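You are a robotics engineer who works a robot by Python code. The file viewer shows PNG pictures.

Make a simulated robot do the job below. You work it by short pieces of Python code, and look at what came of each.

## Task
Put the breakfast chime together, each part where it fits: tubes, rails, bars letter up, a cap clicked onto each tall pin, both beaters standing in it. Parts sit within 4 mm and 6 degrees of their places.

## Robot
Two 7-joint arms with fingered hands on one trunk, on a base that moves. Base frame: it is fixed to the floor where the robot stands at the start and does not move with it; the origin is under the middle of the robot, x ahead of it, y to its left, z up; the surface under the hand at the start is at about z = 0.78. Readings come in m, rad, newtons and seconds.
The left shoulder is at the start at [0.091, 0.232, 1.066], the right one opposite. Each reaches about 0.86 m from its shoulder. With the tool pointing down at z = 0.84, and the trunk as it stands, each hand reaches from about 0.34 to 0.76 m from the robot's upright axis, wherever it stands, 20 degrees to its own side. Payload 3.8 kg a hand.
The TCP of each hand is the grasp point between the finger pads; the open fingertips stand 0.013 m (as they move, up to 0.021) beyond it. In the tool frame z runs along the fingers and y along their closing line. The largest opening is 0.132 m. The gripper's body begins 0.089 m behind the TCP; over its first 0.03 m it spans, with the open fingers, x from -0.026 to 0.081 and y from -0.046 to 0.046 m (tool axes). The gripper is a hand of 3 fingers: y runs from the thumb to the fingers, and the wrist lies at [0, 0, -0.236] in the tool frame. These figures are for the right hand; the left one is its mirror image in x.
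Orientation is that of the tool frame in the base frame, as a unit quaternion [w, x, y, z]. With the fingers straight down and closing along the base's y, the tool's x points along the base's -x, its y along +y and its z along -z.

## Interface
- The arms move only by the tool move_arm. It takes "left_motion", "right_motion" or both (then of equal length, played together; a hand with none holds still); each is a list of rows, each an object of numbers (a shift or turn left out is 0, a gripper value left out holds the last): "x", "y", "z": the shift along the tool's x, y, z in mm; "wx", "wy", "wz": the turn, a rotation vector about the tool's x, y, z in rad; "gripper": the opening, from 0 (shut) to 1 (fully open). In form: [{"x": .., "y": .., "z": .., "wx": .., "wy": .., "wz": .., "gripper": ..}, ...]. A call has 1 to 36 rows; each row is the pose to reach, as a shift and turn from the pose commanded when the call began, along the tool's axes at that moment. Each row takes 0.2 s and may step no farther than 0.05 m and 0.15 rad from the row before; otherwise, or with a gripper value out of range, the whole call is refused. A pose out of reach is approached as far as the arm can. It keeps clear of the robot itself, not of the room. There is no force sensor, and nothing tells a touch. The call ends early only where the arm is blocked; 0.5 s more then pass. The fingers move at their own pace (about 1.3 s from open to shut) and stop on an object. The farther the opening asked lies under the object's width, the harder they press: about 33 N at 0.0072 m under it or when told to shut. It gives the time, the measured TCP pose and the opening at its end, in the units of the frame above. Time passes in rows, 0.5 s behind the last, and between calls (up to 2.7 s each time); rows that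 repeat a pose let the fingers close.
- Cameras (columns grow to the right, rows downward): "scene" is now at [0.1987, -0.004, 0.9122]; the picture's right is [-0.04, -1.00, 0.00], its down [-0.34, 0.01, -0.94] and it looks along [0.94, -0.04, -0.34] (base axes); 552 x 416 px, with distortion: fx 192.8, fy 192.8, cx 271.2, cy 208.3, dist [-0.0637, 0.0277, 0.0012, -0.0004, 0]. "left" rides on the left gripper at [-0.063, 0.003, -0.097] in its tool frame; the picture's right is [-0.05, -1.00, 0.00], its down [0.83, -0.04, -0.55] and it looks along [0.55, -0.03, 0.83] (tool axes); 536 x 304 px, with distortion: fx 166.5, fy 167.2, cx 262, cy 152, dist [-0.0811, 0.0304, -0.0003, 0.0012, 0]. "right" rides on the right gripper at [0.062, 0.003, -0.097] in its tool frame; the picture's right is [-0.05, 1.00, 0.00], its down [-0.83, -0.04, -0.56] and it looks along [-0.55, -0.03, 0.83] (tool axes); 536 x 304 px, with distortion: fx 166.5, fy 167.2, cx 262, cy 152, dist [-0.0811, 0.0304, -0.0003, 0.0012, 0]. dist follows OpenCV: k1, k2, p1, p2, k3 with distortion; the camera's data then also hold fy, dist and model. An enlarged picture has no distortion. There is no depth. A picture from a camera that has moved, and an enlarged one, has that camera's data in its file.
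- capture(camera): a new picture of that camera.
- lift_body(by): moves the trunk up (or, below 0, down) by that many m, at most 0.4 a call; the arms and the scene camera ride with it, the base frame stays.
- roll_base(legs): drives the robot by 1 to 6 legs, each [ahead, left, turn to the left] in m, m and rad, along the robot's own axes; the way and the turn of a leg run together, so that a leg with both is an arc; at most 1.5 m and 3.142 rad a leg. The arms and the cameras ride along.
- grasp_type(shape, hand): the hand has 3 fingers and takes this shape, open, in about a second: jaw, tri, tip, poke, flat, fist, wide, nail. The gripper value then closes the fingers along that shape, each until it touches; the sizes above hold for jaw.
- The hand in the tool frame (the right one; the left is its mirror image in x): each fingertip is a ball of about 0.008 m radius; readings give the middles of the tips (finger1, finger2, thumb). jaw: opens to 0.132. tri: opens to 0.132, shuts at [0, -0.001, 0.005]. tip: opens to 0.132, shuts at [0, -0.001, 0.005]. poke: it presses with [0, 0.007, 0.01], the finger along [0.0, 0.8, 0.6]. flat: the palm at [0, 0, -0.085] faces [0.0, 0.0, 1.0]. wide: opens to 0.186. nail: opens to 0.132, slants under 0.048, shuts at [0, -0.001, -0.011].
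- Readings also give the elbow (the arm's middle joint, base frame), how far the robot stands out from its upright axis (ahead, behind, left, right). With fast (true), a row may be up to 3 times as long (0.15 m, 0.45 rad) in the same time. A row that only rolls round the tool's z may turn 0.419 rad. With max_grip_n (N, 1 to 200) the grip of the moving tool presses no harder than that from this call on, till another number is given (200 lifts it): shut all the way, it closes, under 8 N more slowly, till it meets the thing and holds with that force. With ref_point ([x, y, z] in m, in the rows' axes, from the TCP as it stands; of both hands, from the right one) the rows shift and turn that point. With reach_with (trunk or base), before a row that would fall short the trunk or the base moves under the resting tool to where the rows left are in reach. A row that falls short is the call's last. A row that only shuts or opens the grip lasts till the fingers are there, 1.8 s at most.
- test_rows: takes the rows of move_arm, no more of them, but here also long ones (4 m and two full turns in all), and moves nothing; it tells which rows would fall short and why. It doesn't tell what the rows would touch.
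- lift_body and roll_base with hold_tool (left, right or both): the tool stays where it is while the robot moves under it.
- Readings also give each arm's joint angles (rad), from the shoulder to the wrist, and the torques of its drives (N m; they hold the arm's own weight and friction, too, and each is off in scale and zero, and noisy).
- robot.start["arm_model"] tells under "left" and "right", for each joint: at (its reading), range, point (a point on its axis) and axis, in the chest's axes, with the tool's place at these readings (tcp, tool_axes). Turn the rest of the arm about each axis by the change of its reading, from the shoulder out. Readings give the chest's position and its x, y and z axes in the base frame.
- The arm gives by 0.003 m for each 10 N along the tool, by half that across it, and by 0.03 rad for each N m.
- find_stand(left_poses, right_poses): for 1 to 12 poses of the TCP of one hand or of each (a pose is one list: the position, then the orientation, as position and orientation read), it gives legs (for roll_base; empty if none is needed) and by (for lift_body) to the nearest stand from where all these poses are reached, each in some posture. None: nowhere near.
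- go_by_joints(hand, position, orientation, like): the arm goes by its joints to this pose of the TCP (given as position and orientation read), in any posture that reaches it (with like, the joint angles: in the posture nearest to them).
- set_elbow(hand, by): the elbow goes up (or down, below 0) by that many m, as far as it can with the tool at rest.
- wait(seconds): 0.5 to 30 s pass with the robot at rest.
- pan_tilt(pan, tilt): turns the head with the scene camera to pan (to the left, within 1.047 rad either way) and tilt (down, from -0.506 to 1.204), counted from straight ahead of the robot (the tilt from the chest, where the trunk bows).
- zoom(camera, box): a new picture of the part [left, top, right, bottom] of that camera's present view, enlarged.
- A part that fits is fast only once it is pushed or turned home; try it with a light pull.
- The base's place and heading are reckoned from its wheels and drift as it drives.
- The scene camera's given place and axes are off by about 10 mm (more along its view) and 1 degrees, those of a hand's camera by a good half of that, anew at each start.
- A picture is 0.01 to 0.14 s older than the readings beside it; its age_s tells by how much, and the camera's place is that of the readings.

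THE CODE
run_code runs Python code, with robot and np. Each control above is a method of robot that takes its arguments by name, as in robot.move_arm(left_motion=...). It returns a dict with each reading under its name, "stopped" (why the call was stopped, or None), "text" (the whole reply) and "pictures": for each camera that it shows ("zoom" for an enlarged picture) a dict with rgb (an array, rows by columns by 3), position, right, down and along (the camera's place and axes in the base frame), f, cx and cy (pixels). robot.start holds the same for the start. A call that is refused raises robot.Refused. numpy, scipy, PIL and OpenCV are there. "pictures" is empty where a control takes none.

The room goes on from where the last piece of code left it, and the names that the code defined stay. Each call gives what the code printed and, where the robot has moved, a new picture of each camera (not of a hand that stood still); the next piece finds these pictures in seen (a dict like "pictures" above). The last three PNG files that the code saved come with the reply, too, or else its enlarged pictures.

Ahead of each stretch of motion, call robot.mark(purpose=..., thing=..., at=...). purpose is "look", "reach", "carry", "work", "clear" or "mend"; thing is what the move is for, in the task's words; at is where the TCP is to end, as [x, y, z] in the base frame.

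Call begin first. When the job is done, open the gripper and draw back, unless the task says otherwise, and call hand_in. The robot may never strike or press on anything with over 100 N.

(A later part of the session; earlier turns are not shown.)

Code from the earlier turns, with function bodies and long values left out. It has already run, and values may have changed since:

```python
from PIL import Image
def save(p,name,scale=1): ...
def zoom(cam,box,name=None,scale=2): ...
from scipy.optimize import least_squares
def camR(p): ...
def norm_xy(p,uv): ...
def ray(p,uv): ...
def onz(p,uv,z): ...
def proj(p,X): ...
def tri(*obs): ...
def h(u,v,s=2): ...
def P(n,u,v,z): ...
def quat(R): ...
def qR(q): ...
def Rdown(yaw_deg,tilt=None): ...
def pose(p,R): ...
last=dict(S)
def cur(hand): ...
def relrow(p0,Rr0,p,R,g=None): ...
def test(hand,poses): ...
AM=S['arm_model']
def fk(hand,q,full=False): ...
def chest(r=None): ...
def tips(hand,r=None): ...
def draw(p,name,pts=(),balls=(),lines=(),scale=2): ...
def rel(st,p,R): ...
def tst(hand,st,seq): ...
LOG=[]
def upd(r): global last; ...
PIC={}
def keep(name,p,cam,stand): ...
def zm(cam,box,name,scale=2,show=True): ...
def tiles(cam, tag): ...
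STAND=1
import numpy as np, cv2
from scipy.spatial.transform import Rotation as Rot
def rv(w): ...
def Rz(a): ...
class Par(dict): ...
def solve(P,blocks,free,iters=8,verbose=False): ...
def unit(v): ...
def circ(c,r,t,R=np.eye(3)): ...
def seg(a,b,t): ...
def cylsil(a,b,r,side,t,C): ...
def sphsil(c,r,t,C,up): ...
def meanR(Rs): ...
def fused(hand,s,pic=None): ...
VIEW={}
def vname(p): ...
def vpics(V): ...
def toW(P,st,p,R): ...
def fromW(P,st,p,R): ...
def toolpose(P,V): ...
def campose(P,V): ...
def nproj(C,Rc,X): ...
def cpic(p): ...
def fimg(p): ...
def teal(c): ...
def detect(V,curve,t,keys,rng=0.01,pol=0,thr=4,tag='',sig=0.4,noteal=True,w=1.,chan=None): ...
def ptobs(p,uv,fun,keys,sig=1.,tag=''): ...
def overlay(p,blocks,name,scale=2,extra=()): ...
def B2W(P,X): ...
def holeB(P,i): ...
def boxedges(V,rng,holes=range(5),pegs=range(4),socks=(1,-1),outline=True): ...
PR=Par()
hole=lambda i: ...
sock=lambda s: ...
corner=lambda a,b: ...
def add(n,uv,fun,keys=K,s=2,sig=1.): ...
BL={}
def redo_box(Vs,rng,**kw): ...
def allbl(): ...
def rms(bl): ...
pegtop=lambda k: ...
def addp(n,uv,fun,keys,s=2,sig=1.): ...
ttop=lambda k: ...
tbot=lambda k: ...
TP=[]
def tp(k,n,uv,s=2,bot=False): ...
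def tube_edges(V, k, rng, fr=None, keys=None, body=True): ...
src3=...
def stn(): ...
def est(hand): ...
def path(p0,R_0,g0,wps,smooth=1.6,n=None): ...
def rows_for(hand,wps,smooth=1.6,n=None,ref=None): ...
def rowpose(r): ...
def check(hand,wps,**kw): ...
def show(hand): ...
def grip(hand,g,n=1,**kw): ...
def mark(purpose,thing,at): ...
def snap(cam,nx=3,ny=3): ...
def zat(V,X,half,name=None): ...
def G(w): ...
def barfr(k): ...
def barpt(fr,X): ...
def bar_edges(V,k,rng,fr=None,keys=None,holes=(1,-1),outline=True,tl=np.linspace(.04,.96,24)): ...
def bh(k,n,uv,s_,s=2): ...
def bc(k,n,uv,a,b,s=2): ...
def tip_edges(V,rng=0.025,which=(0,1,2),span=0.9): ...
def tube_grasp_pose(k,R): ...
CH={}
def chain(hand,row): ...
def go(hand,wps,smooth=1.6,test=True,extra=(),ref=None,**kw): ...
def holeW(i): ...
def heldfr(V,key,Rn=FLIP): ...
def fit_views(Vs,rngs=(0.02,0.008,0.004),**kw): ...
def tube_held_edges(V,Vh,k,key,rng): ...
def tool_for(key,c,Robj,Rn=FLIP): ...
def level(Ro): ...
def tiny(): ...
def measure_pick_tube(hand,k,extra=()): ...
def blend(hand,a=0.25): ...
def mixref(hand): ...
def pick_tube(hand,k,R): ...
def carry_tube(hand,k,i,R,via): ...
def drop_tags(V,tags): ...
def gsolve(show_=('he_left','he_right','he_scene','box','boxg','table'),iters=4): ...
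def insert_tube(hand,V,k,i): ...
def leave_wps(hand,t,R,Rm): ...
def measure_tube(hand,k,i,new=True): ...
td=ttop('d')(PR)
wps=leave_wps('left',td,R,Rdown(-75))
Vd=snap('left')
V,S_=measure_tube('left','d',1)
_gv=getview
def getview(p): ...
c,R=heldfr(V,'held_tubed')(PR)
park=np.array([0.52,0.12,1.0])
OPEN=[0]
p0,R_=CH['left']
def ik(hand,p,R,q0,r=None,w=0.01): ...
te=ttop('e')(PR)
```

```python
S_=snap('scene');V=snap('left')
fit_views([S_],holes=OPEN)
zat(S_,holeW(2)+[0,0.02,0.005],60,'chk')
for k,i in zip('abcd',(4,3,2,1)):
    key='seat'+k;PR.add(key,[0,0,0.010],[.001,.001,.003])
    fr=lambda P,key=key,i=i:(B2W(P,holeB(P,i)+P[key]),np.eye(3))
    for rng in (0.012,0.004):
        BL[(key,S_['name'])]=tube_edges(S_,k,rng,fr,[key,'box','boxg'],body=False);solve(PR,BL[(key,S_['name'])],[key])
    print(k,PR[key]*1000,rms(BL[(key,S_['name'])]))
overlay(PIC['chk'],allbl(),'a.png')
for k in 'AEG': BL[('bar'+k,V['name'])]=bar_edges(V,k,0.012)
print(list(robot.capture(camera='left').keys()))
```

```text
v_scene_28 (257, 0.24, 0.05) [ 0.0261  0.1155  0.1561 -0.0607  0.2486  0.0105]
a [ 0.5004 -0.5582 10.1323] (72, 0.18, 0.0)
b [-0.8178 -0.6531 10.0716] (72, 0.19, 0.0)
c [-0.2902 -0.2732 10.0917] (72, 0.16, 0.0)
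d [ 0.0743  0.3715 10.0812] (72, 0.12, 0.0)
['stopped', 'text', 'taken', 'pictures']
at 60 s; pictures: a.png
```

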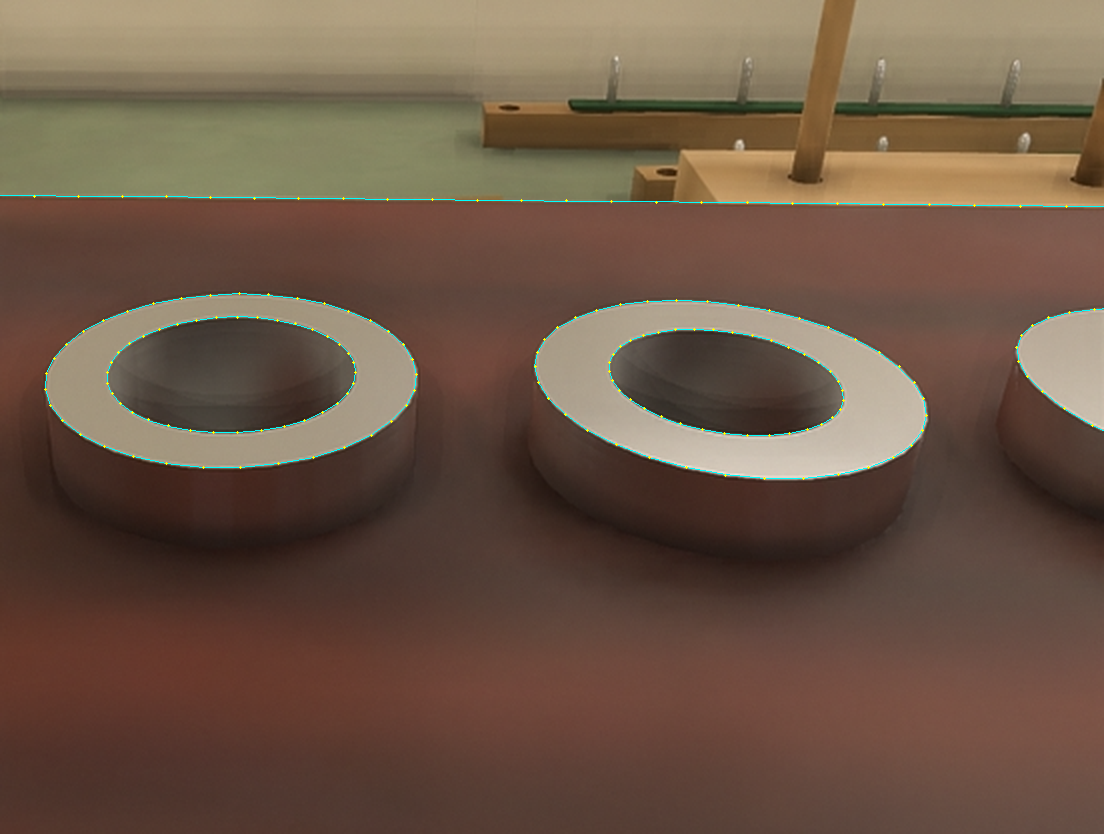

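```python
SEAT=dict(a=4,b=3,c=2,d=1)
def seat_edges(V,rng,ks=None):
    bl=[]
    for k in (ks if ks is not None else SEAT):
        key='seat'+k;i=SEAT[k]
        bl+=tube_edges(V,k,rng,lambda P,key=key,i=i:(B2W(P,holeB(P,i)+P[key]),np.eye(3)),[key,'box','boxg'],body=False)
    return bl
def fit_views(Vs,rngs=(0.02,0.008,0.004),seats=None,**kw):
    kw.setdefault('holes',OPEN)
    for rng in rngs:
        for V in Vs: BL[('box',V['name'])]=boxedges(V,rng,**kw)+seat_edges(V,rng,seats)
        solve(PR,[b for V in Vs for b in BL[('box',V['name'])]],[V['name'] for V in Vs])
    for V in Vs: print(V['name'],rms(BL[('box',V['name'])]),PR[V['name']]*1000)
gsolve()
te=ttop('e')(PR);R=Rdown(-30);tgt=te+[0,0,0.07]
q1,e,el=ik('right',tgt,R,np.array([1.65,1.39,-1.06,1.62,1.66,-1.645,-0.4]));print(q1,e,el)
q0=np.array(last['right_joint angles']);cp,cR=chest()
for s in np.linspace(0,1,9):
    p,Rr,pts=fk('right',q0+s*(q1-q0),True);print(np.round(cp+cR@p,3),np.round((cR@Rr)[:,2],2),np.round(cp+cR@pts[3],3))
```

```text
he_left [ 7.993  -1.0088 -2.7293  0.8819  4.2799 -0.5062] [0.294  0.2512 0.5813 0.579  0.5669 1.2538]
he_right [ 2.4003 -2.5724  3.7275  3.5027  1.0117 -5.497 ] [0.7341 0.7238 0.8032 1.2642 1.2793 2.2893]
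he_scene [-6.472  -7.7811 -1.1806 -2.2387 -7.5585 -2.5137] [0.4286 0.6052 0.4615 0.551  0.9725 0.677 ]
box [ 438.4055 -228.3517  881.6607  -27.7231] [0.3149 0.3376 0.5874 0.9035]
boxg [ 56.0487 205.1583  85.02   188.1603   7.1004   5.       1.038   -0.042 ] [0.0486 0.1757 0.0735 0.1629 0.0174 2.     0.0233 0.0146]
table [782.2616] [1.4113]
took 14.0
[ 1.6665  1.3879 -1.054   1.6171  1.6696 -1.6645 -0.4133] 2.2122359939221574e-07 [ 0.3782 -0.6744  1.1394]
[ 0.415 -0.493  1.079] [-0.  0. -1.] [ 0.211 -0.703  1.256]
[ 0.444 -0.512  1.072] [ 0.03  0.07 -1.  ] [ 0.215 -0.716  1.23 ]
[ 0.473 -0.529  1.059] [ 0.05  0.13 -0.99] [ 0.226 -0.725  1.205]
[ 0.501 -0.54   1.04 ] [ 0.06  0.17 -0.98] [ 0.244 -0.729  1.181]
[ 0.529 -0.545  1.017] [ 0.05  0.19 -0.98] [ 0.266 -0.728  1.162]
[ 0.557 -0.543  0.993] [ 0.04  0.19 -0.98] [ 0.292 -0.722  1.147]
[ 0.584 -0.538  0.97 ] [ 0.02  0.15 -0.99] [ 0.321 -0.711  1.138]
[ 0.609 -0.53   0.949] [ 0.    0.09 -1.  ] [ 0.35  -0.695  1.135]
[ 0.634 -0.523  0.934] [ 0.  0. -1.] [ 0.378 -0.674  1.139]
at 60 s; pictures: none, as the robot has not moved
```

```python
def goj(hand,p,R,like=None):
    pp,RR=fromW(PR,stn(),np.array(p),R);kw={} if like is None else dict(like=[float(v) for v in like])
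    r=upd(robot.go_by_joints(hand=hand,position=[float(v) for v in pp],orientation=quat(RR),**kw));CH[hand]=(np.array(p),R);show(hand);return r
mark('reach','largest tube',te)
goj('right',tgt,R,q1)
V=snap('right');Ve=V;zat(V,te,36,'zt%d'%len(LOG))
for rng in (0.03,0.012,0.004):
    BL[('tubee',V['name'])]=tube_edges(V,'e',rng,body=False);solve(PR,allbl(),[V['name'],'tubee'])
print(PR['tubee'],PR[V['name']]*1000)
BL[('tips',V['name'])]=tip_edges(V,0.02,span=0.6)
overlay(PIC['zt%d'%len(LOG)],allbl(),'a.png',scale=1)
nm='R%d_'%len(LOG);save(PIC[nm+'21'],'b.png',2);overlay(PIC[nm+'10'],allbl(),'c.png',scale=1)
```

```text
right t 63.5 p [ 634.4174 -522.9143  933.7974] rpy [  0.17   0.03 -30.01] open 0.1319 tips [[0.0124, 0.0747, 0.0049], [-0.0122, 0.0737, 0.005], [0.0001, -0.0748, 0.0042]] q [1.655, 1.384, -1.025, 1.616, 1.663, -1.679, -0.412] tq [11.9, 7.62, 7.0, -0.15, -0.04, 0.07, 0.02]
[ 0.634  -0.5227  0.0814  0.0179  0.0159] [ 0.7648 -1.5119  0.729  -0.6193 -0.3034  0.0009]
at 63 s; pictures: scene, right, a.png, b.png, c.png
```

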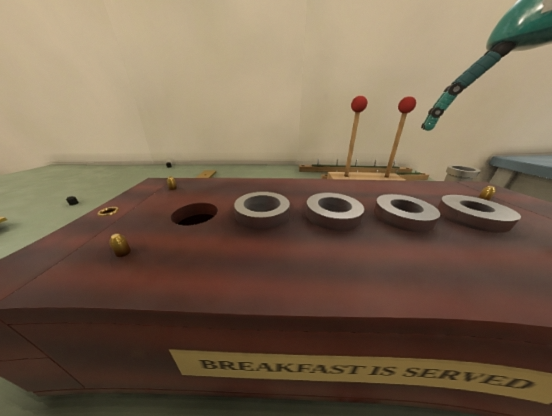

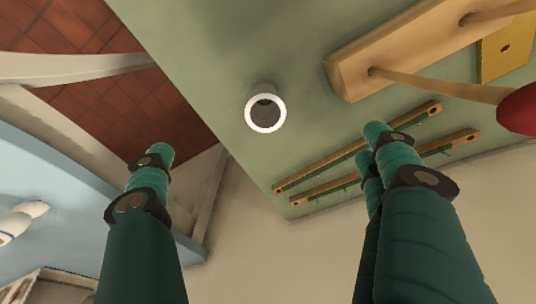

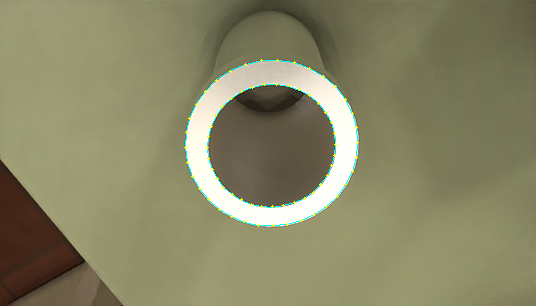

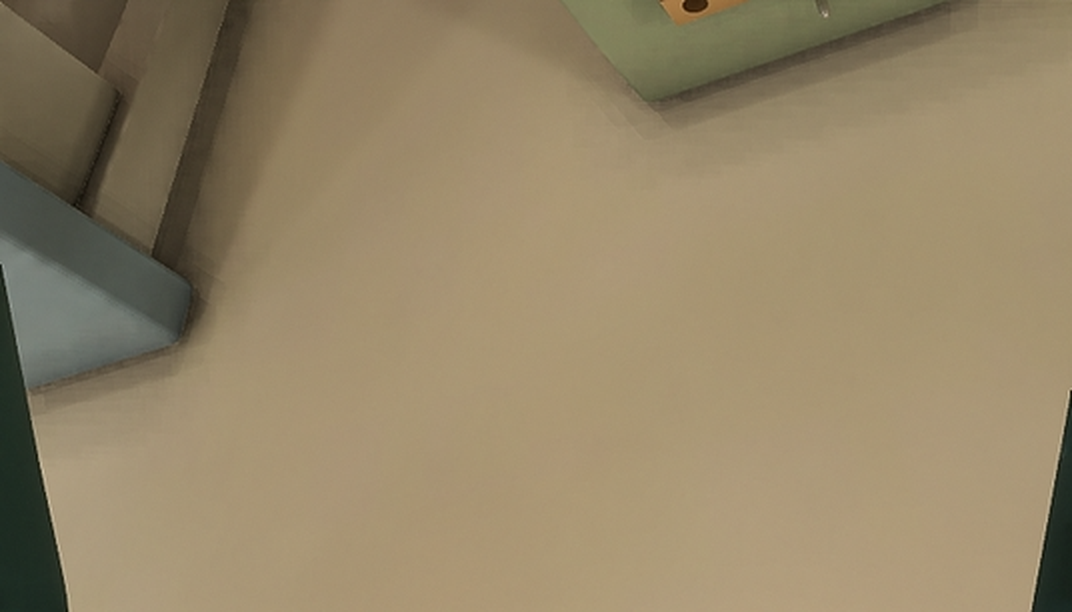

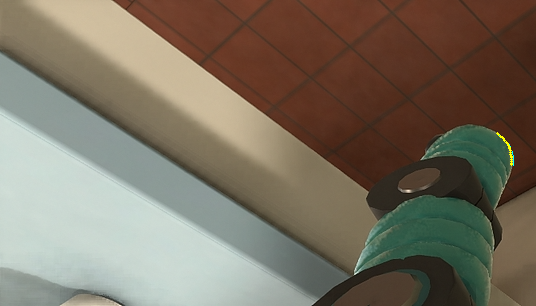

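```python
zm('right',[262,150,382,218],'re1');zm('right',[385,90,495,165],'re2')
BL[('barD',V['name'])]=bar_edges(V,'D',0.012)
sd=gsolve(('he_right','tubee','tipr'));print(PR[V['name']]*1000,rms(BL[('tips',V['name'])]))
```

```text
he_right [ 2.1471 -2.5414  4.1519  3.6699  1.8655 -7.8625] [0.3414 0.3358 0.4506 1.0446 1.1196 1.7414]
tubee [ 633.9484 -522.154    81.3471   17.8662   15.9143] [0.3961 0.3826 1.296  0.0462 0.0294]
tipr [7.8729] [0.1441]
took 12.7
[ 0.5892 -1.1316  0.7938  1.0032  1.2402  0.8999] (41, 0.14, 0.02)
at 63 s; pictures: re1.png, re2.png
```

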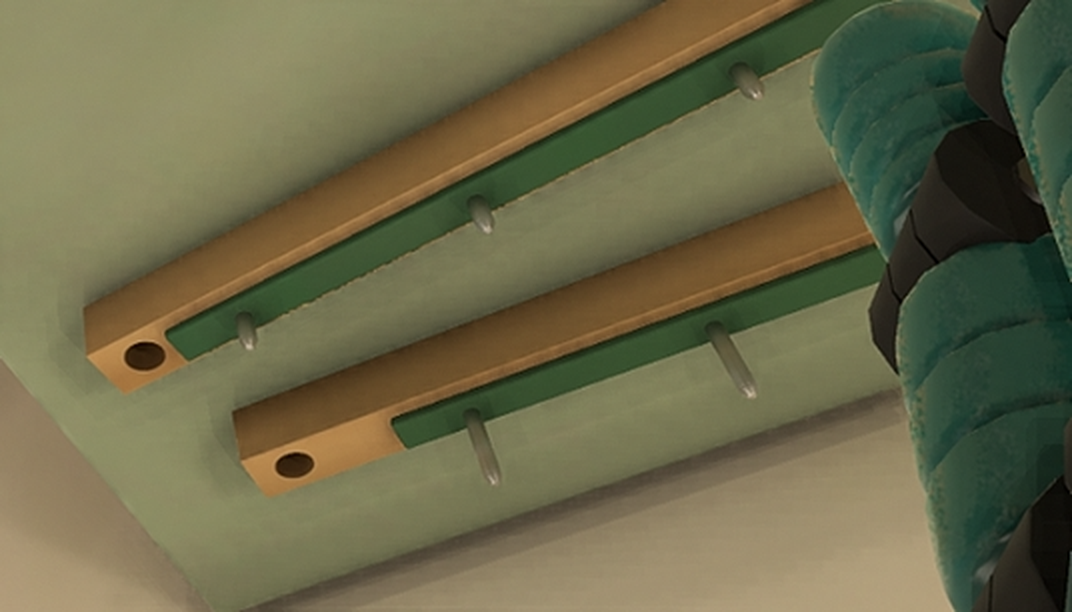

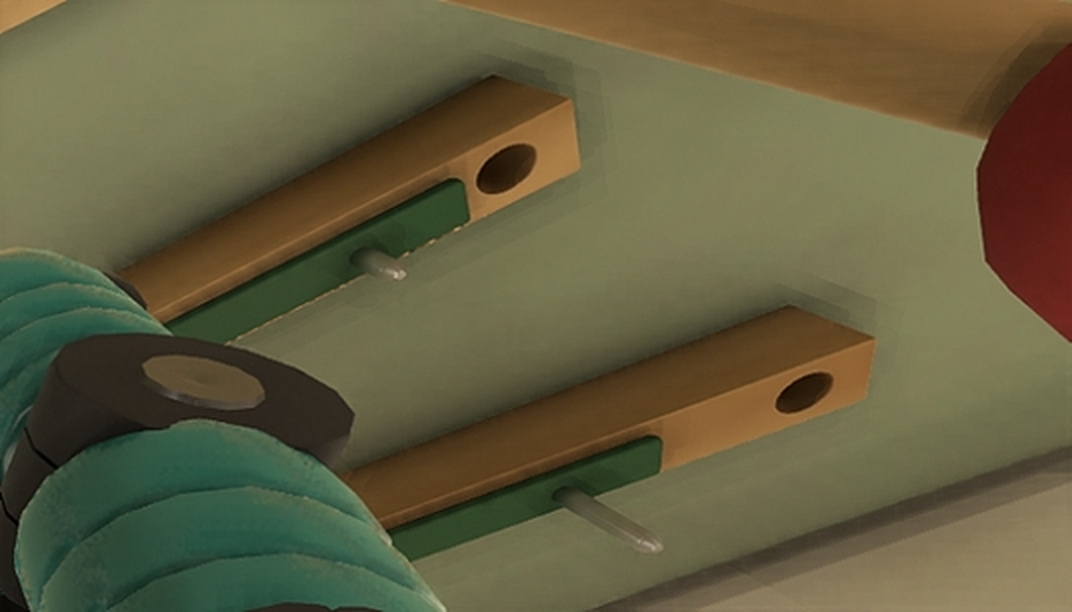

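```python
R=Rdown(-30);pg=tube_grasp_pose('e',R)+[0,0,-0.0003];blend('right',0.4)
go('right',[(pg+[0,0,0.035],R,G(0.06),0.014),(pg,R,G(0.056),0.015)],ref=mixref('right'))
grip('right',0,max_grip_n=20)
assert 0.030<last['right_opening']<0.042
carry_tube('right','e',0,Rdown(-90),[([0.585,-0.52,0.99],Rdown(-32),None,0.04),([0.47,-0.36,1.005],Rdown(-65),None,0.045),([0.445,-0.17,1.005],Rdown(-90),None,0.045)])
V,S_=measure_tube('right','e',0);blend('right')
```

```text
est-chain mm [ 0.6199 -1.1365  0.5848] deg [ 0.1978 -0.01    0.0629]
right t 65.3 p [ 634.3552 -522.2991  862.0432] rpy [ -0.16  -0.02 -30.01] open 0.0608 tips [[0.0122, 0.036, 0.0053], [-0.0122, 0.036, 0.0053], [-0.0005, -0.0414, 0.004]] q [1.527, 1.351, -1.052, 1.637, 1.583, -1.548, -0.401] tq [12.22, 7.96, 7.06, 0.45, 0.02, 0.07, 0.03]
  miss mm [ 0.7567  0.4611 -0.8582]
right t 66.7 p [ 634.4103 -522.3406  862.2464] rpy [ -0.17  -0.08 -30.01] open 0.0335 tips [[0.0116, 0.0232, 0.0053], [-0.0129, 0.0241, 0.0058], [0.0001, -0.0274, 0.0039]] q [1.527, 1.353, -1.052, 1.639, 1.583, -1.546, -0.401] tq [12.33, 8.36, 6.97, 0.12, 0.07, 0.03, 0.01]
right t 70.4 p [ 439.7733 -115.237   972.5616] rpy [ -0.25  -0.33 -89.96] open 0.0335 tips [[0.0116, 0.0232, 0.0053], [-0.0129, 0.0241, 0.0058], [-0.0002, -0.0258, 0.0038]] q [2.189, 0.531, -1.222, 1.88, 1.833, -1.614, 1.843] tq [13.4, 5.29, 7.0, -0.92, -0.07, 0.08, 0.04]
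  miss mm [-0.4698  0.8107 -1.9612]
v_right_32 (499, 0.24, 0.03) [ 0.199  -0.9745  1.8827 -1.3096 -2.0183 -0.4708]
v_scene_32 (510, 0.2, 0.01) [-0.0321 -0.081   0.0756  0.1045 -0.0424 -0.1117]
hand cam only: tilt [0.2048 0.2755] bottom-hole [-1.3884  0.5808 12.7342]
held [ 0.3703  0.3315 -1.0054  3.7507  2.5008  0.    ] (61, 0.23, 0.03) (37, 0.28, 0.08)
both: tilt [0.3222 0.2753] bottom-hole [-1.5297  0.5196 12.6886] top-hole [-1.0722  0.9104 94.0318]
  est-chain mm [-0.2054  0.5327 -0.3174] deg [-0.4185  0.1074  0.0243]
at 70 s; pictures: scene, right, b.png
```

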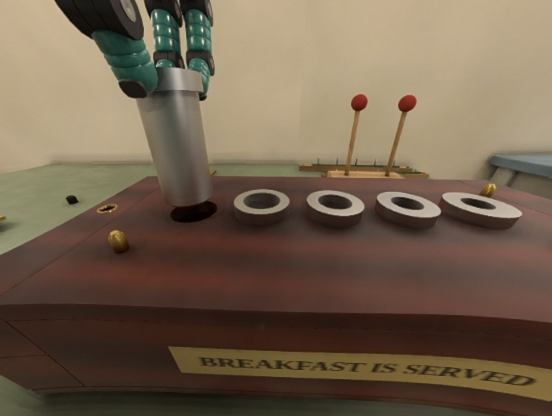

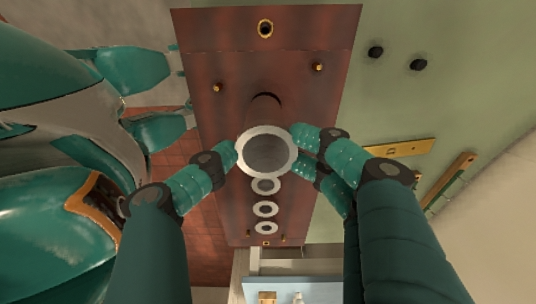

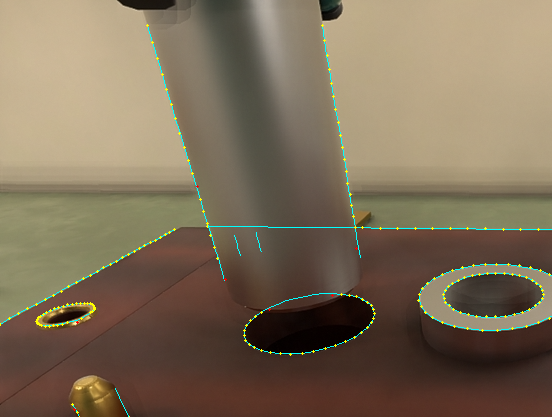

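```python
def shift(hand,d,v=0.006,**kw):
    p,R=est(hand);return go(hand,[(p+np.array(d,float),R,None,v)],**kw)
shift('right',[0.0015,-0.0005,-0.009])
V,S_=measure_tube('right','e',0);blend('right')
```

```text
right t 71.5 p [ 440.8684 -116.3388  965.275 ] rpy [ -0.11  -0.18 -89.91] open 0.0335 tips [[0.0116, 0.0232, 0.0053], [-0.0129, 0.0241, 0.0058], [-0.0002, -0.0258, 0.0038]] q [2.175, 0.532, -1.232, 1.89, 1.813, -1.602, 1.843] tq [13.7, 4.31, 6.8, -0.85, -0.05, 0.08, 0.05]
  miss mm [-0.6694 -0.3239  0.0697]
v_right_33 (507, 0.31, 0.06) [ 0.0496 -0.7531  0.8995 -0.1484 -1.4468 -0.737 ]
v_scene_33 (501, 0.2, 0.01) [-0.0223  0.0089  0.0883  0.0239 -0.0703 -0.1533]
hand cam only: tilt [ 0.1187 -0.1607] bottom-hole [0.2588 0.0594 4.1229]
held [ 0.3743  0.3438 -0.9688  1.8374  3.494   0.    ] (62, 0.46, 0.0) (39, 0.33, 0.05)
both: tilt [0.1153 0.0559] bottom-hole [ 0.237  -0.3355  4.0173] top-hole [ 0.4007 -0.2562 85.3614]
  est-chain mm [-0.2041 -0.3171  0.1271] deg [-0.1513 -0.0169  0.0478]
at 72 s; pictures: scene, right, b.png
```

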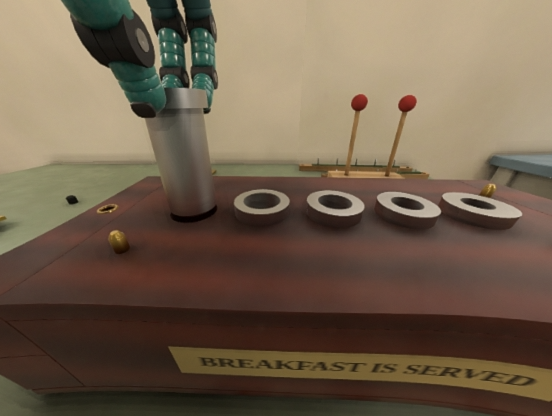

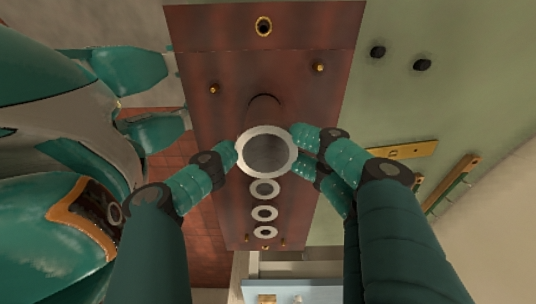

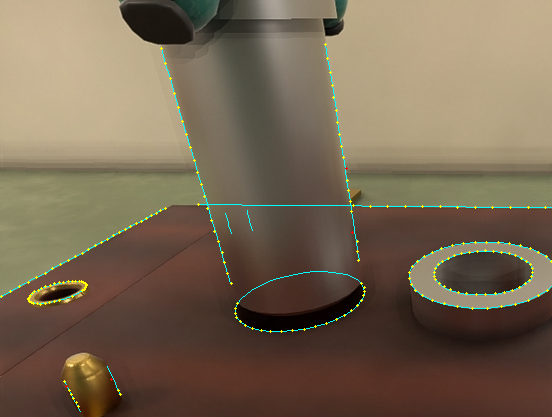

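```python
zat(V,onz(cpic(V['full']),(400,58),0.79),26,'capz4');Vh1=V
p,R=est('right')
go('right',[(p+[-0.0001,0.0003,-0.012],R,None,0.007),(p+[-0.0002,0.0003,-0.0695],R,None,0.016)])
mark('clear','largest tube',est('right')[0]+[0,0,0.04]);grip('right',G(0.054));OPEN=[]
src5=r'''
# rail frame: origin on the wood's top in the middle, x along the rail. railg: half length, hole at, pin pitch, pin top; railw: half width, height, hole r, felt top, pin r, felt half width
def railfr(k): return lambda P:(np.array([P['rail'+k][0],P['rail'+k][1],P['table'][0]+P['railw'][1]]),Rz(P['rail'+k][2]))
def rail_edges(V,k,rng,fr=None,keys=None,holes=(1,-1),pins=range(5),tl=np.linspace(.03,.97,40),ends=True,sides=(1,-1)):
    g='railg'+k
    if fr is None: fr=railfr(k);keys=['rail'+k,'table']
    keys=list(keys)+[g,'railw'];bl=[];tc=np.linspace(0,2*np.pi,24)
    pt=lambda P,x,y,z=0:(lambda c,R:c+R@np.array([x,y,z]))(*fr(P))
    C,_=campose(PR,V);c,R=fr(PR);Cb=R.T@(C-c)
    for s in holes:
        bl.append(detect(V,lambda P,t,C,s=s:circ(pt(P,s*P[g][1],0),P['railw'][2],t,fr(P)[1]),tc,keys,min(rng,.008),pol=-1,tag='hole',thr=6))
    for i in pins:
        if np.hypot(Cb[0]-(i-2)*PR[g][2],Cb[1])<0.35*abs(Cb[2]): continue
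        for sd in (1,-1):
            bl.append(detect(V,lambda P,t,C,sd=sd,i=i:cylsil(pt(P,(i-2)*P[g][2],0,P['railw'][3]+0.001),pt(P,(i-2)*P[g][2],0,P[g][3]-0.003),P['railw'][4],sd,t,C),np.linspace(0,1,8),keys,min(rng,.006),tag='pin',thr=4,w=.6))
    for s in sides:
        vis=Cb[1]*s>PR['railw'][0]
        if abs(Cb[1])>0.5*abs(Cb[2]) and not vis: continue    # hidden by the felt
        bl.append(detect(V,lambda P,t,C,s=s,vis=vis:seg(pt(P,-P[g][0],s*P['railw'][0],-P['railw'][1]*vis),pt(P,P[g][0],s*P['railw'][0],-P['railw'][1]*vis),t),tl,keys,rng,tag='side',thr=3,chan=[1,-.7,0] ,w=.4 if vis else 1))
    if ends:
        for s in (1,-1):
            if Cb[0]*s>PR[g][0]: continue
            bl.append(detect(V,lambda P,t,C,s=s:seg(pt(P,s*P[g][0],-P['railw'][0]),pt(P,s*P[g][0],P['railw'][0]),t),np.linspace(.15,.85,6),keys,rng,tag='end',thr=3))
    return bl
'''
open('ba5.py','w').write(src5); exec(src5)
PR.add('railw',[0.008,0.016,0.0046,0.003,0.002,0.006],[.002,.004,.001,.002,.001,.002])
PR.add('rail1',[0.79,-0.455,np.pi/2+0.06],[.03,.03,.2]);PR.add('rail2',[0.86,-0.425,np.pi/2-0.06],[.03,.03,.2])
PR.add('railg1',[0.148,0.138,0.056,0.012],[.01,.003,.001,.004]);PR.add('railg2',[0.166,0.156,0.056,0.022],[.01,.003,.001,.004])
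RP=[]
def rp(k,n,uv,X,s=2,sig=1.5): RP.append(addp(n,uv,barpt(railfr(k),lambda P:X(P['railg'+k],P['railw'])),['rail'+k,'railg'+k,'railw','table'],s,sig))
hl=lambda s:(lambda g,w:[s*g[1],0,0]); pn=lambda i:(lambda g,w:[(i-2)*g[2],0,g[3]]); pb=lambda i:(lambda g,w:[(i-2)*g[2],0,w[3]])
rp('1','re1',(144,356),hl(-1));rp('2','re1',(294,465),hl(-1));rp('1','re2',(506,168),hl(1));rp('2','re2',(804,392),hl(1))
rp('1','r0e',(116,256),hl(-1));rp('1','r0e',(849,207),hl(1));rp('2','r0e',(185,329),hl(-1));rp('2','r0e',(980,329),hl(1))
rp('1','r1b',(142,391),hl(-1));rp('1','r1b',(655,352),hl(1));rp('2','r1b',(174,451),hl(-1));rp('2','r1b',(719,451),hl(1))
rp('2','chk',(509,107),hl(1));rp('1','chk',(667,171),hl(1))
rp('1','re1',(250,346),pn(0));rp('1','re1',(487,230),pn(1));rp('1','re1',(757,95),pn(2));rp('1','re2',(401,274),pn(4));rp('1','re2',(361,257),pb(4))
rp('2','re1',(494,483),pn(0));rp('2','re1',(751,395),pn(1));rp('2','re2',(658,547),pn(4));rp('2','re2',(562,494),pb(4));rp('2','re1',(472,415),pb(0))
rp('2','chk',(616,57),pn(4));rp('2','chk',(748,58),pn(3))
rp('1','re1',(85,305),lambda g,w:[-g[0],w[0],-w[1]]);rp('1','re1',(88,355),lambda g,w:[-g[0],w[0],0]);rp('1','re1',(126,394),lambda g,w:[-g[0],-w[0],0])
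rp('1','re2',(571,98),lambda g,w:[g[0],w[0],0]);rp('1','re2',(580,171),lambda g,w:[g[0],-w[0],0]);rp('1','re2',(493,75),lambda g,w:[g[0],w[0],-w[1]])
rp('2','re2',(875,338),lambda g,w:[g[0],w[0],0]);rp('2','re2',(868,398),lambda g,w:[g[0],-w[0],0]);rp('2','re2',(789,306),lambda g,w:[g[0],w[0],-w[1]]);rp('2','re1',(270,497),lambda g,w:[-g[0],-w[0],0])
RK=['rail1','rail2','railg1','railg2','railw']
solve(PR,RP,RK+['table'])
for rng in (0.005,0.003):
    for k in '12':
        for v in ('v_right_0','v_right_3',Ve['name']): BL[('rail'+k,v)]=rail_edges(VIEW[v],k,rng)
    sd=solve(PR,allbl()+RP+TP,RK+['table',Ve['name']]+['tube'+k for k in 'abcde'])
for k in RK+['table']: print(k,PR[k]*1000,sd[k]*1000)
pg_=PR['pegs'].reshape(4,2);print('peg half spans',np.linalg.norm(pg_[0]-pg_[1])/2,np.linalg.norm(pg_[2]-pg_[3])/2)
overlay(PIC['re1'],allbl(),'a.png');overlay(PIC['re2'],allbl(),'b.png')
```

```text
right t 73.3 p [ 441.6353 -117.0083  894.4303] rpy [ -0.16  -0.28 -89.96] open 0.0335 tips [[0.0116, 0.0232, 0.0053], [-0.0129, 0.0241, 0.0058], [-0.0002, -0.0258, 0.0038]] q [2.065, 0.499, -1.33, 1.927, 1.669, -1.522, 1.869] tq [14.56, 3.94, 7.02, -0.31, -0.01, 0.06, 0.04]
  miss mm [ 0.3351 -0.6255 -1.6398]
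right t 74.5 p [ 441.5655 -116.5758  894.9954] rpy [ -0.16  -0.22 -89.96] open 0.0533 tips [[0.0115, 0.0337, 0.0058], [-0.0123, 0.0333, 0.0055], [-0.0004, -0.036, 0.0038]] q [2.065, 0.499, -1.328, 1.927, 1.669, -1.522, 1.869] tq [13.8, 4.47, 6.68, -0.43, 0.01, 0.05, -0.02]
rail1 [ 792.8438 -457.3108 1644.6828] [0.0828 0.0248 0.3704]
rail2 [ 861.7588 -426.7927 1529.7321] [0.1022 0.0279 0.4048]
railg1 [148.8989 138.0935  56.0465  12.024 ] [0.0618 0.0586 0.0239 0.3724]
railg2 [166.8946 156.0904  56.0845  22.9306] [0.062  0.0614 0.0231 0.3414]
railw [ 7.8268 15.0155  4.6611  3.4927  1.9694  6.    ] [0.1971 0.1817 0.0231 0.3739 0.0175 2.    ]
table [781.9881] [0.1849]
peg half spans 0.15581680580904675 0.1378771995550751
at 75 s; pictures: scene, right, a.png, b.png
```

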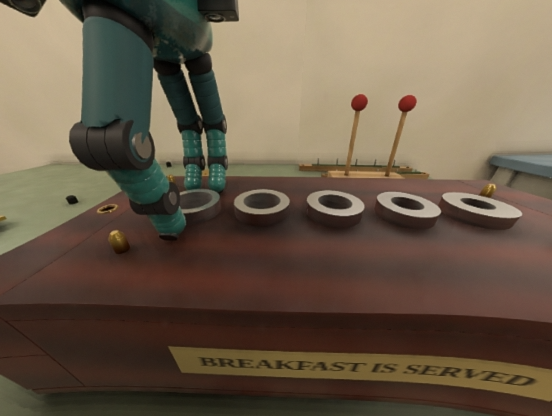

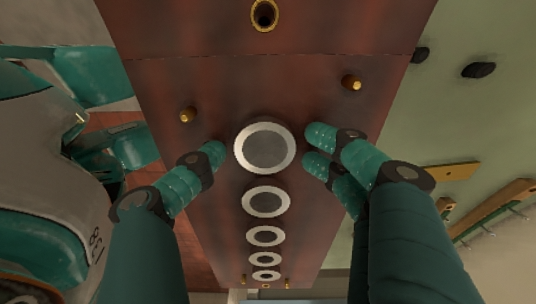

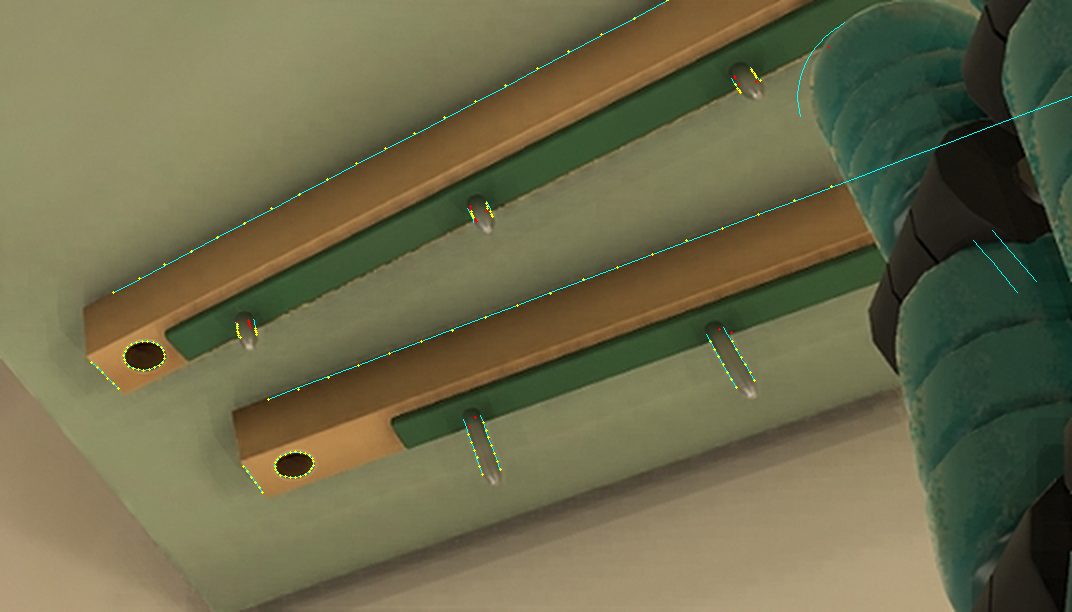

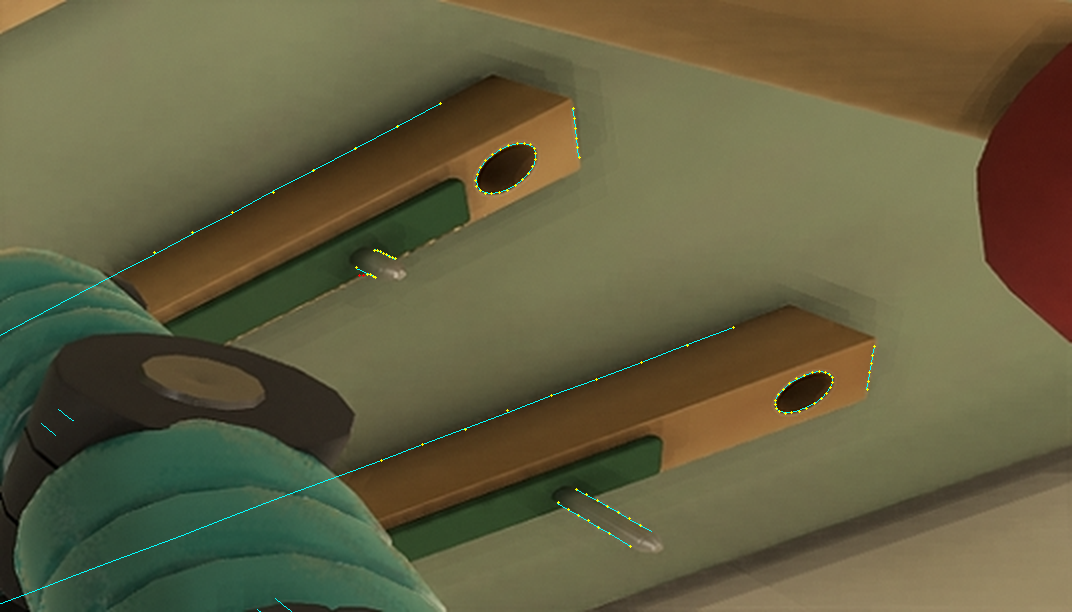

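```python
q=cpic(PIC['r0f'])
for z in (0,0.03,0.06): print(z,'plate',onz(q,h(163,190),z),onz(q,h(1030,172),z))
for uv in [(82,347),(86,372),(690,336),(678,365),(872,333)]: print('leg foot',uv,onz(q,h(*uv),0))
q=cpic(PIC['R1'])
for uv in [(199,47),(199,57)]: print('leg foot R1',uv,onz(q,uv,0))
q=cpic(PIC['R0'])
for uv in [(170,70),(222,68),(405,68),(462,66)]: print('leg foot R0',uv,onz(q,uv,0))
print('beaters',tri((cpic(PIC['r0a']),h(372,468)),(cpic(PIC['r1b']),h(600,496)),(cpic(PIC['S1']),(407,104))),tri((cpic(PIC['r0a']),h(563,468)),(cpic(PIC['r1b']),h(841,494)),(cpic(PIC['S1']),(359,103.5))))
print('stand holes',tri((cpic(PIC['r0a']),h(412,201)),(cpic(PIC['r1b']),h(526,237))),tri((cpic(PIC['r0a']),h(561,200)),(cpic(PIC['r1b']),h(711,236))))
print('stand corners',tri((cpic(PIC['r0a']),h(352,171)),(cpic(PIC['r1b']),h(462,193))),tri((cpic(PIC['r0a']),h(616,226)),(cpic(PIC['r1b']),h(768,277))))
def mosaic(names,out,cols=2,scale=1):
    ims=[PIC[n]['rgb'].astype(np.uint8) for n in names];H=max(i.shape[0] for i in ims);W=max(i.shape[1] for i in ims)
    rows_=int(np.ceil(len(ims)/cols));M=np.zeros((rows_*H,cols*W,3),np.uint8)
    for j,i in enumerate(ims): M[(j//cols)*H:(j//cols)*H+i.shape[0],(j%cols)*W:(j%cols)*W+i.shape[1]]=i
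    Image.fromarray(M).resize((int(cols*W*scale),int(rows_*H*scale)),Image.LANCZOS).save(out)
mosaic(['R0_00','R0_01','R0_10','R0_11'],'a.png');mosaic(['R1_00','R1_01','R1_10','R1_11'],'b.png')
```

```text
0 plate [ 0.133 -0.384  0.   ] [0.1774 1.0148 0.    ]
0.03 plate [ 0.1362 -0.382   0.03  ] [0.1793 0.9794 0.03  ]
0.06 plate [ 0.1394 -0.38    0.06  ] [0.1813 0.944  0.06  ]
leg foot (82, 347) [ 0.3544 -0.5584  0.    ]
leg foot (86, 372) [ 0.3973 -0.5584  0.    ]
leg foot (690, 336) [0.3896 0.5742 0.    ]
leg foot (678, 365) [0.4383 0.5735 0.    ]
leg foot (872, 333) [0.4004 0.9076 0.    ]
leg foot R1 (199, 47) [ 0.3428 -0.8846  0.    ]
leg foot R1 (199, 57) [ 0.397  -0.8974  0.    ]
leg foot R0 (170, 70) [ 0.3541 -0.8993  0.    ]
leg foot R0 (222, 68) [ 0.3657 -0.5671  0.    ]
leg foot R0 (405, 68) [0.407  0.5773 0.    ]
leg foot R0 (462, 66) [0.4158 0.9186 0.    ]
beaters (array([ 0.6608, -0.4037,  0.9629]), [0.3, 0.1, 0.2]) (array([ 0.6634, -0.3241,  0.9626]), [0.2, 0.1, 0.1])
stand holes (array([ 0.6614, -0.4044,  0.8364]), [0.2, 0.2]) (array([ 0.6643, -0.3242,  0.8362]), [0.1, 0.1])
stand corners (array([ 0.6369, -0.433 ,  0.8346]), [0.3, 0.3]) (array([ 0.6898, -0.2947,  0.8361]), [0.2, 0.2])
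at 75 s; pictures: a.png, b.png
```

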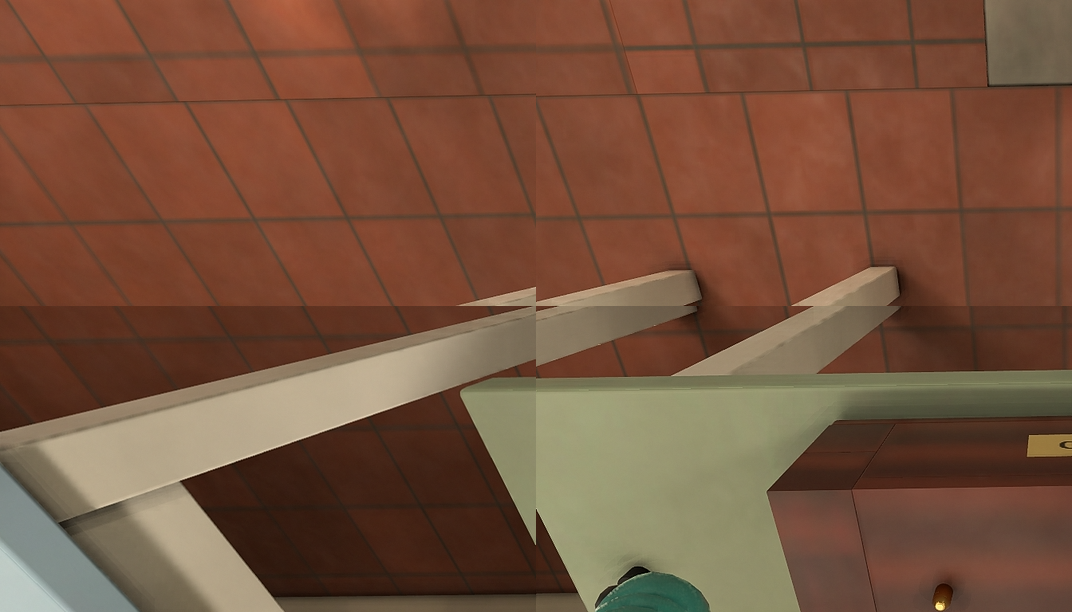

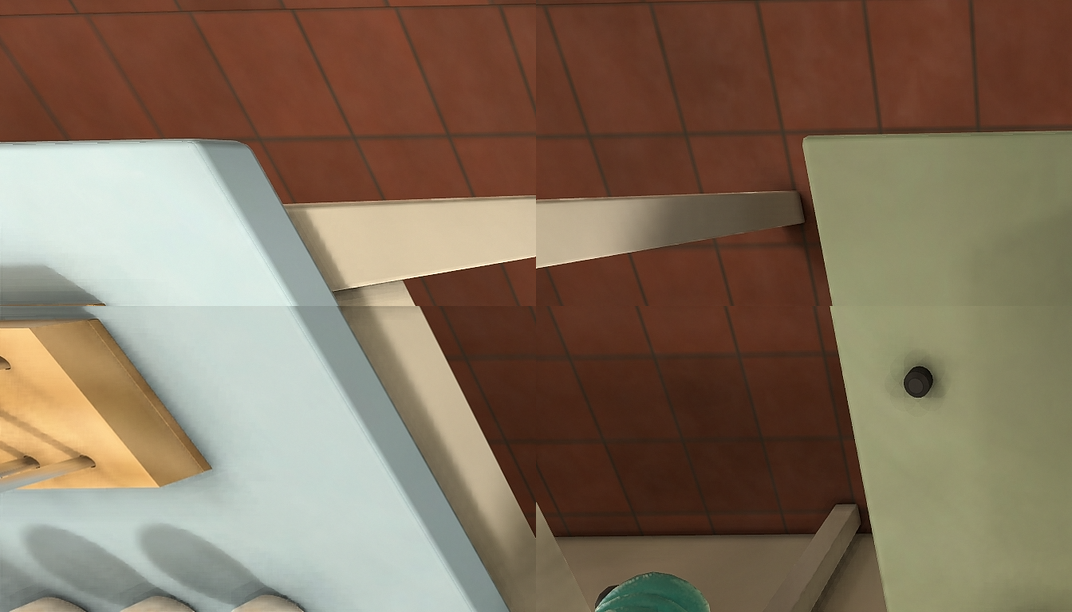

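```python
p0,R_=CH['right']
go('right',[(p0+[0,0,0.04],R_,None,0.025),([0.48,-0.22,1.02],Rdown(-105),G(0.036),0.045)],ref=CH['right'])
def roll(legs,**kw):
    global STAND
    old={hd:est(hd) for hd in ('left','right')};rd={hd:fused(hd,last) for hd in old}
    r=upd(robot.roll_base(legs=legs,**kw));prev=PR[stn()].copy();STAND+=1
    PR.add(stn(),prev,[.01,.01,.02])
    for hd in old: CH.pop(hd,None)
    print(r['robot x, y, heading'],r['stands out']);return r
mark('reach','rail with the tall pins',[0.861,-0.455,0.798])
roll([[-0.01,-0.093,0.436]])
r=upd(robot.pan_tilt(pan=-0.58,tilt=0.45));print(r['head pan, tilt'])
```

```text
right t 76.3 p [ 479.853  -221.6365 1018.9348] rpy [   0.17    0.16 -105.14] open 0.0353 tips [[0.0124, 0.0243, 0.0057], [-0.0116, 0.0251, 0.0055], [-0.0002, -0.0265, 0.0041]] q [2.164, 0.878, -1.152, 1.993, 1.934, -1.689, 1.906] tq [13.75, 2.93, 6.0, -1.93, 0.02, -0.06, -0.06]
  miss mm [-0.147  -1.6365 -1.0652]
[0.1074, -0.2812, 0.431] [0.489, 0.28, 0.589, 0.39]
[-0.578, 0.45]
at 80 s; pictures: scene, right, left
```

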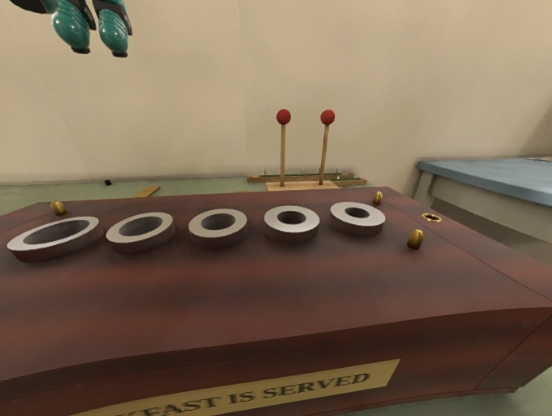

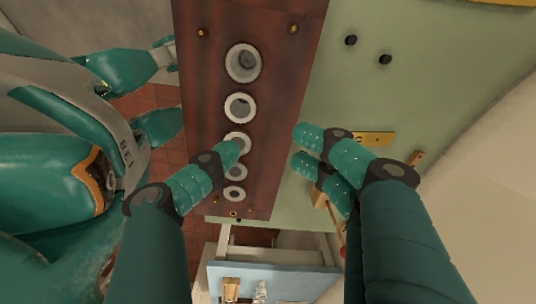

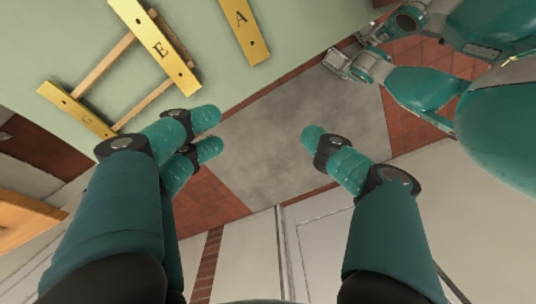

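```python
V=snap('right');S_=snap('scene')
SEAT['e']=0;PR.add('seate',[0,0,0.0101],[.001,.001,.003])
def relocate(Vs,rngs=(0.05,0.03,0.015,0.008,0.004),**kw):
    kw.setdefault('holes',OPEN)
    for rng in rngs:
        for V in Vs: BL[('box',V['name'])]=boxedges(V,rng,**kw)+seat_edges(V,rng)
        bl=[b for V in Vs for b in BL[('box',V['name'])]]
        if rng>0.01:
            for b in bl: b['c']=8
        solve(PR,bl,[stn()]+([V['name'] for V in Vs] if rng<0.01 else []))
    for V in Vs: print(V['name'],rms(BL[('box',V['name'])]),PR[V['name']]*1000)
    print(stn(),PR[stn()]*1000)
relocate([V,S_]);solve(PR,allbl(),['seate']);print(PR['seate']*1000)
zat(S_,holeW(2),120,'chk2');overlay(PIC['chk2'],allbl(),'a.png',scale=1)
def rail_grasp(k,psi_off,off):
    c,Rr=railfr(k)(PR);R=Rdown(np.degrees(PR['rail'+k][2])+psi_off)
    p=c+Rr@[off,0,0]+R@[0,0.0005,0];p[2]=PR['table'][0]+0.0155;return p,R
pg,R=rail_grasp('2',-180,-0.028);print(pg)
wps=[([0.70,-0.40,1.025],R,G(0.036),0.045),([0.83,-0.45,0.99],R,None,0.04),(pg+[0,0,0.11],R,None,0.04),(pg+[0,0,0.05],R,None,0.03)]
print(check('right',wps+[(pg,R,None,0.02)]))
```

```text
v_right_38 (517, 0.39, 0.03) [-0.1298 -0.5491 -0.2585 -1.3411  1.3867 -0.5098]
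v_scene_38 (569, 0.33, 0.06) [ 0.137   0.5607  0.0724 -0.0861  0.3286  0.43  ]
stand2 [ 1.4792  2.3631 -5.8908]
[-0.2863 -0.0235 10.0668]
[ 0.8611 -0.4548  0.7975]
(20, 'every row is in reach')
at 80 s; pictures: scene, a.png
```

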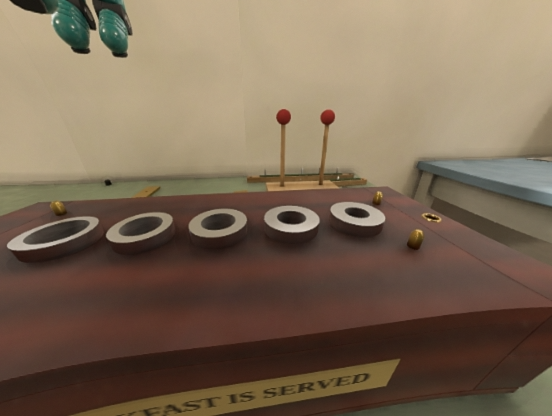

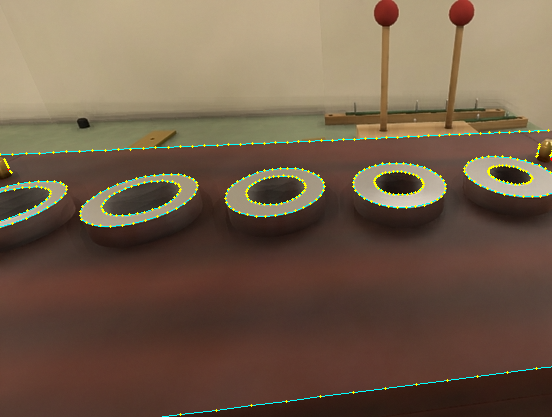

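```python
go('right',wps)
BEAT=[np.array([0.6608,-0.4037,0.9629]),np.array([0.6634,-0.3241,0.9626])]
def armclear(hand,q=None):
    q=last[hand+'_joint angles'] if q is None else q
    cp,cR=chest();pts=[toW(PR,stn(),cp+cR@p,np.eye(3))[0] for p in fk(hand,q,True)[2]]
    out=[]
    for b in BEAT: out.append(min(np.linalg.norm(seg(pts[i],pts[j],np.linspace(0,1,30))-b,axis=1).min() for i,j in ((3,4),(4,5),(2,3))))
    print('elbow',pts[3],'mid',pts[4],'wrist',pts[5],'to beaters',np.round(out,3))
armclear('right')
q,e,el=ik('right',*fromW(PR,stn(),pg,R),np.array(last['right_joint angles']));armclear('right',q)
V=snap('right');c,_=railfr('2')(PR);zat(V,pg,50,'zr')
for rng in (0.02,0.008,0.004):
    for k in '12': BL[('rail'+k,V['name'])]=rail_edges(V,k,rng)
    solve(PR,allbl()+RP,[V['name'],'rail1','rail2','railw','railg1','railg2'])
print(PR[V['name']]*1000,PR['rail2'],PR['railw'],PR['railg2']);overlay(PIC['zr'],allbl(),'a.png')
```

```text
right t 83.4 p [ 860.3378 -453.6695  845.6916] rpy [  0.16   0.13 -92.02] open 0.0359 tips [[0.0119, 0.026, 0.005], [-0.0115, 0.0257, 0.0053], [0.0001, -0.0274, 0.0041]] q [1.644, 1.216, -1.223, 0.911, 1.639, -1.492, 0.525] tq [14.19, 9.04, 5.18, -0.19, 0.01, 0.09, -0.02]
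  miss mm [-0.7711  1.1201 -1.7965]
elbow [ 0.5844 -0.568   1.1032] mid [ 0.6822 -0.5495  1.0979] wrist [ 0.8603 -0.4547  1.0826] to beaters [0.191 0.244]
elbow [ 0.5856 -0.5615  1.0799] mid [ 0.683  -0.5452  1.0664] wrist [ 0.8611 -0.4548  1.0338] to beaters [0.166 0.225]
[-0.5603 -1.3473  0.7885 -0.4033 -0.3899  0.0882] [ 0.8618 -0.4268  1.5296] [0.008  0.015  0.0047 0.0035 0.002  0.006 ] [0.1669 0.1561 0.0561 0.0229]
at 83 s; pictures: scene, right, a.png
```

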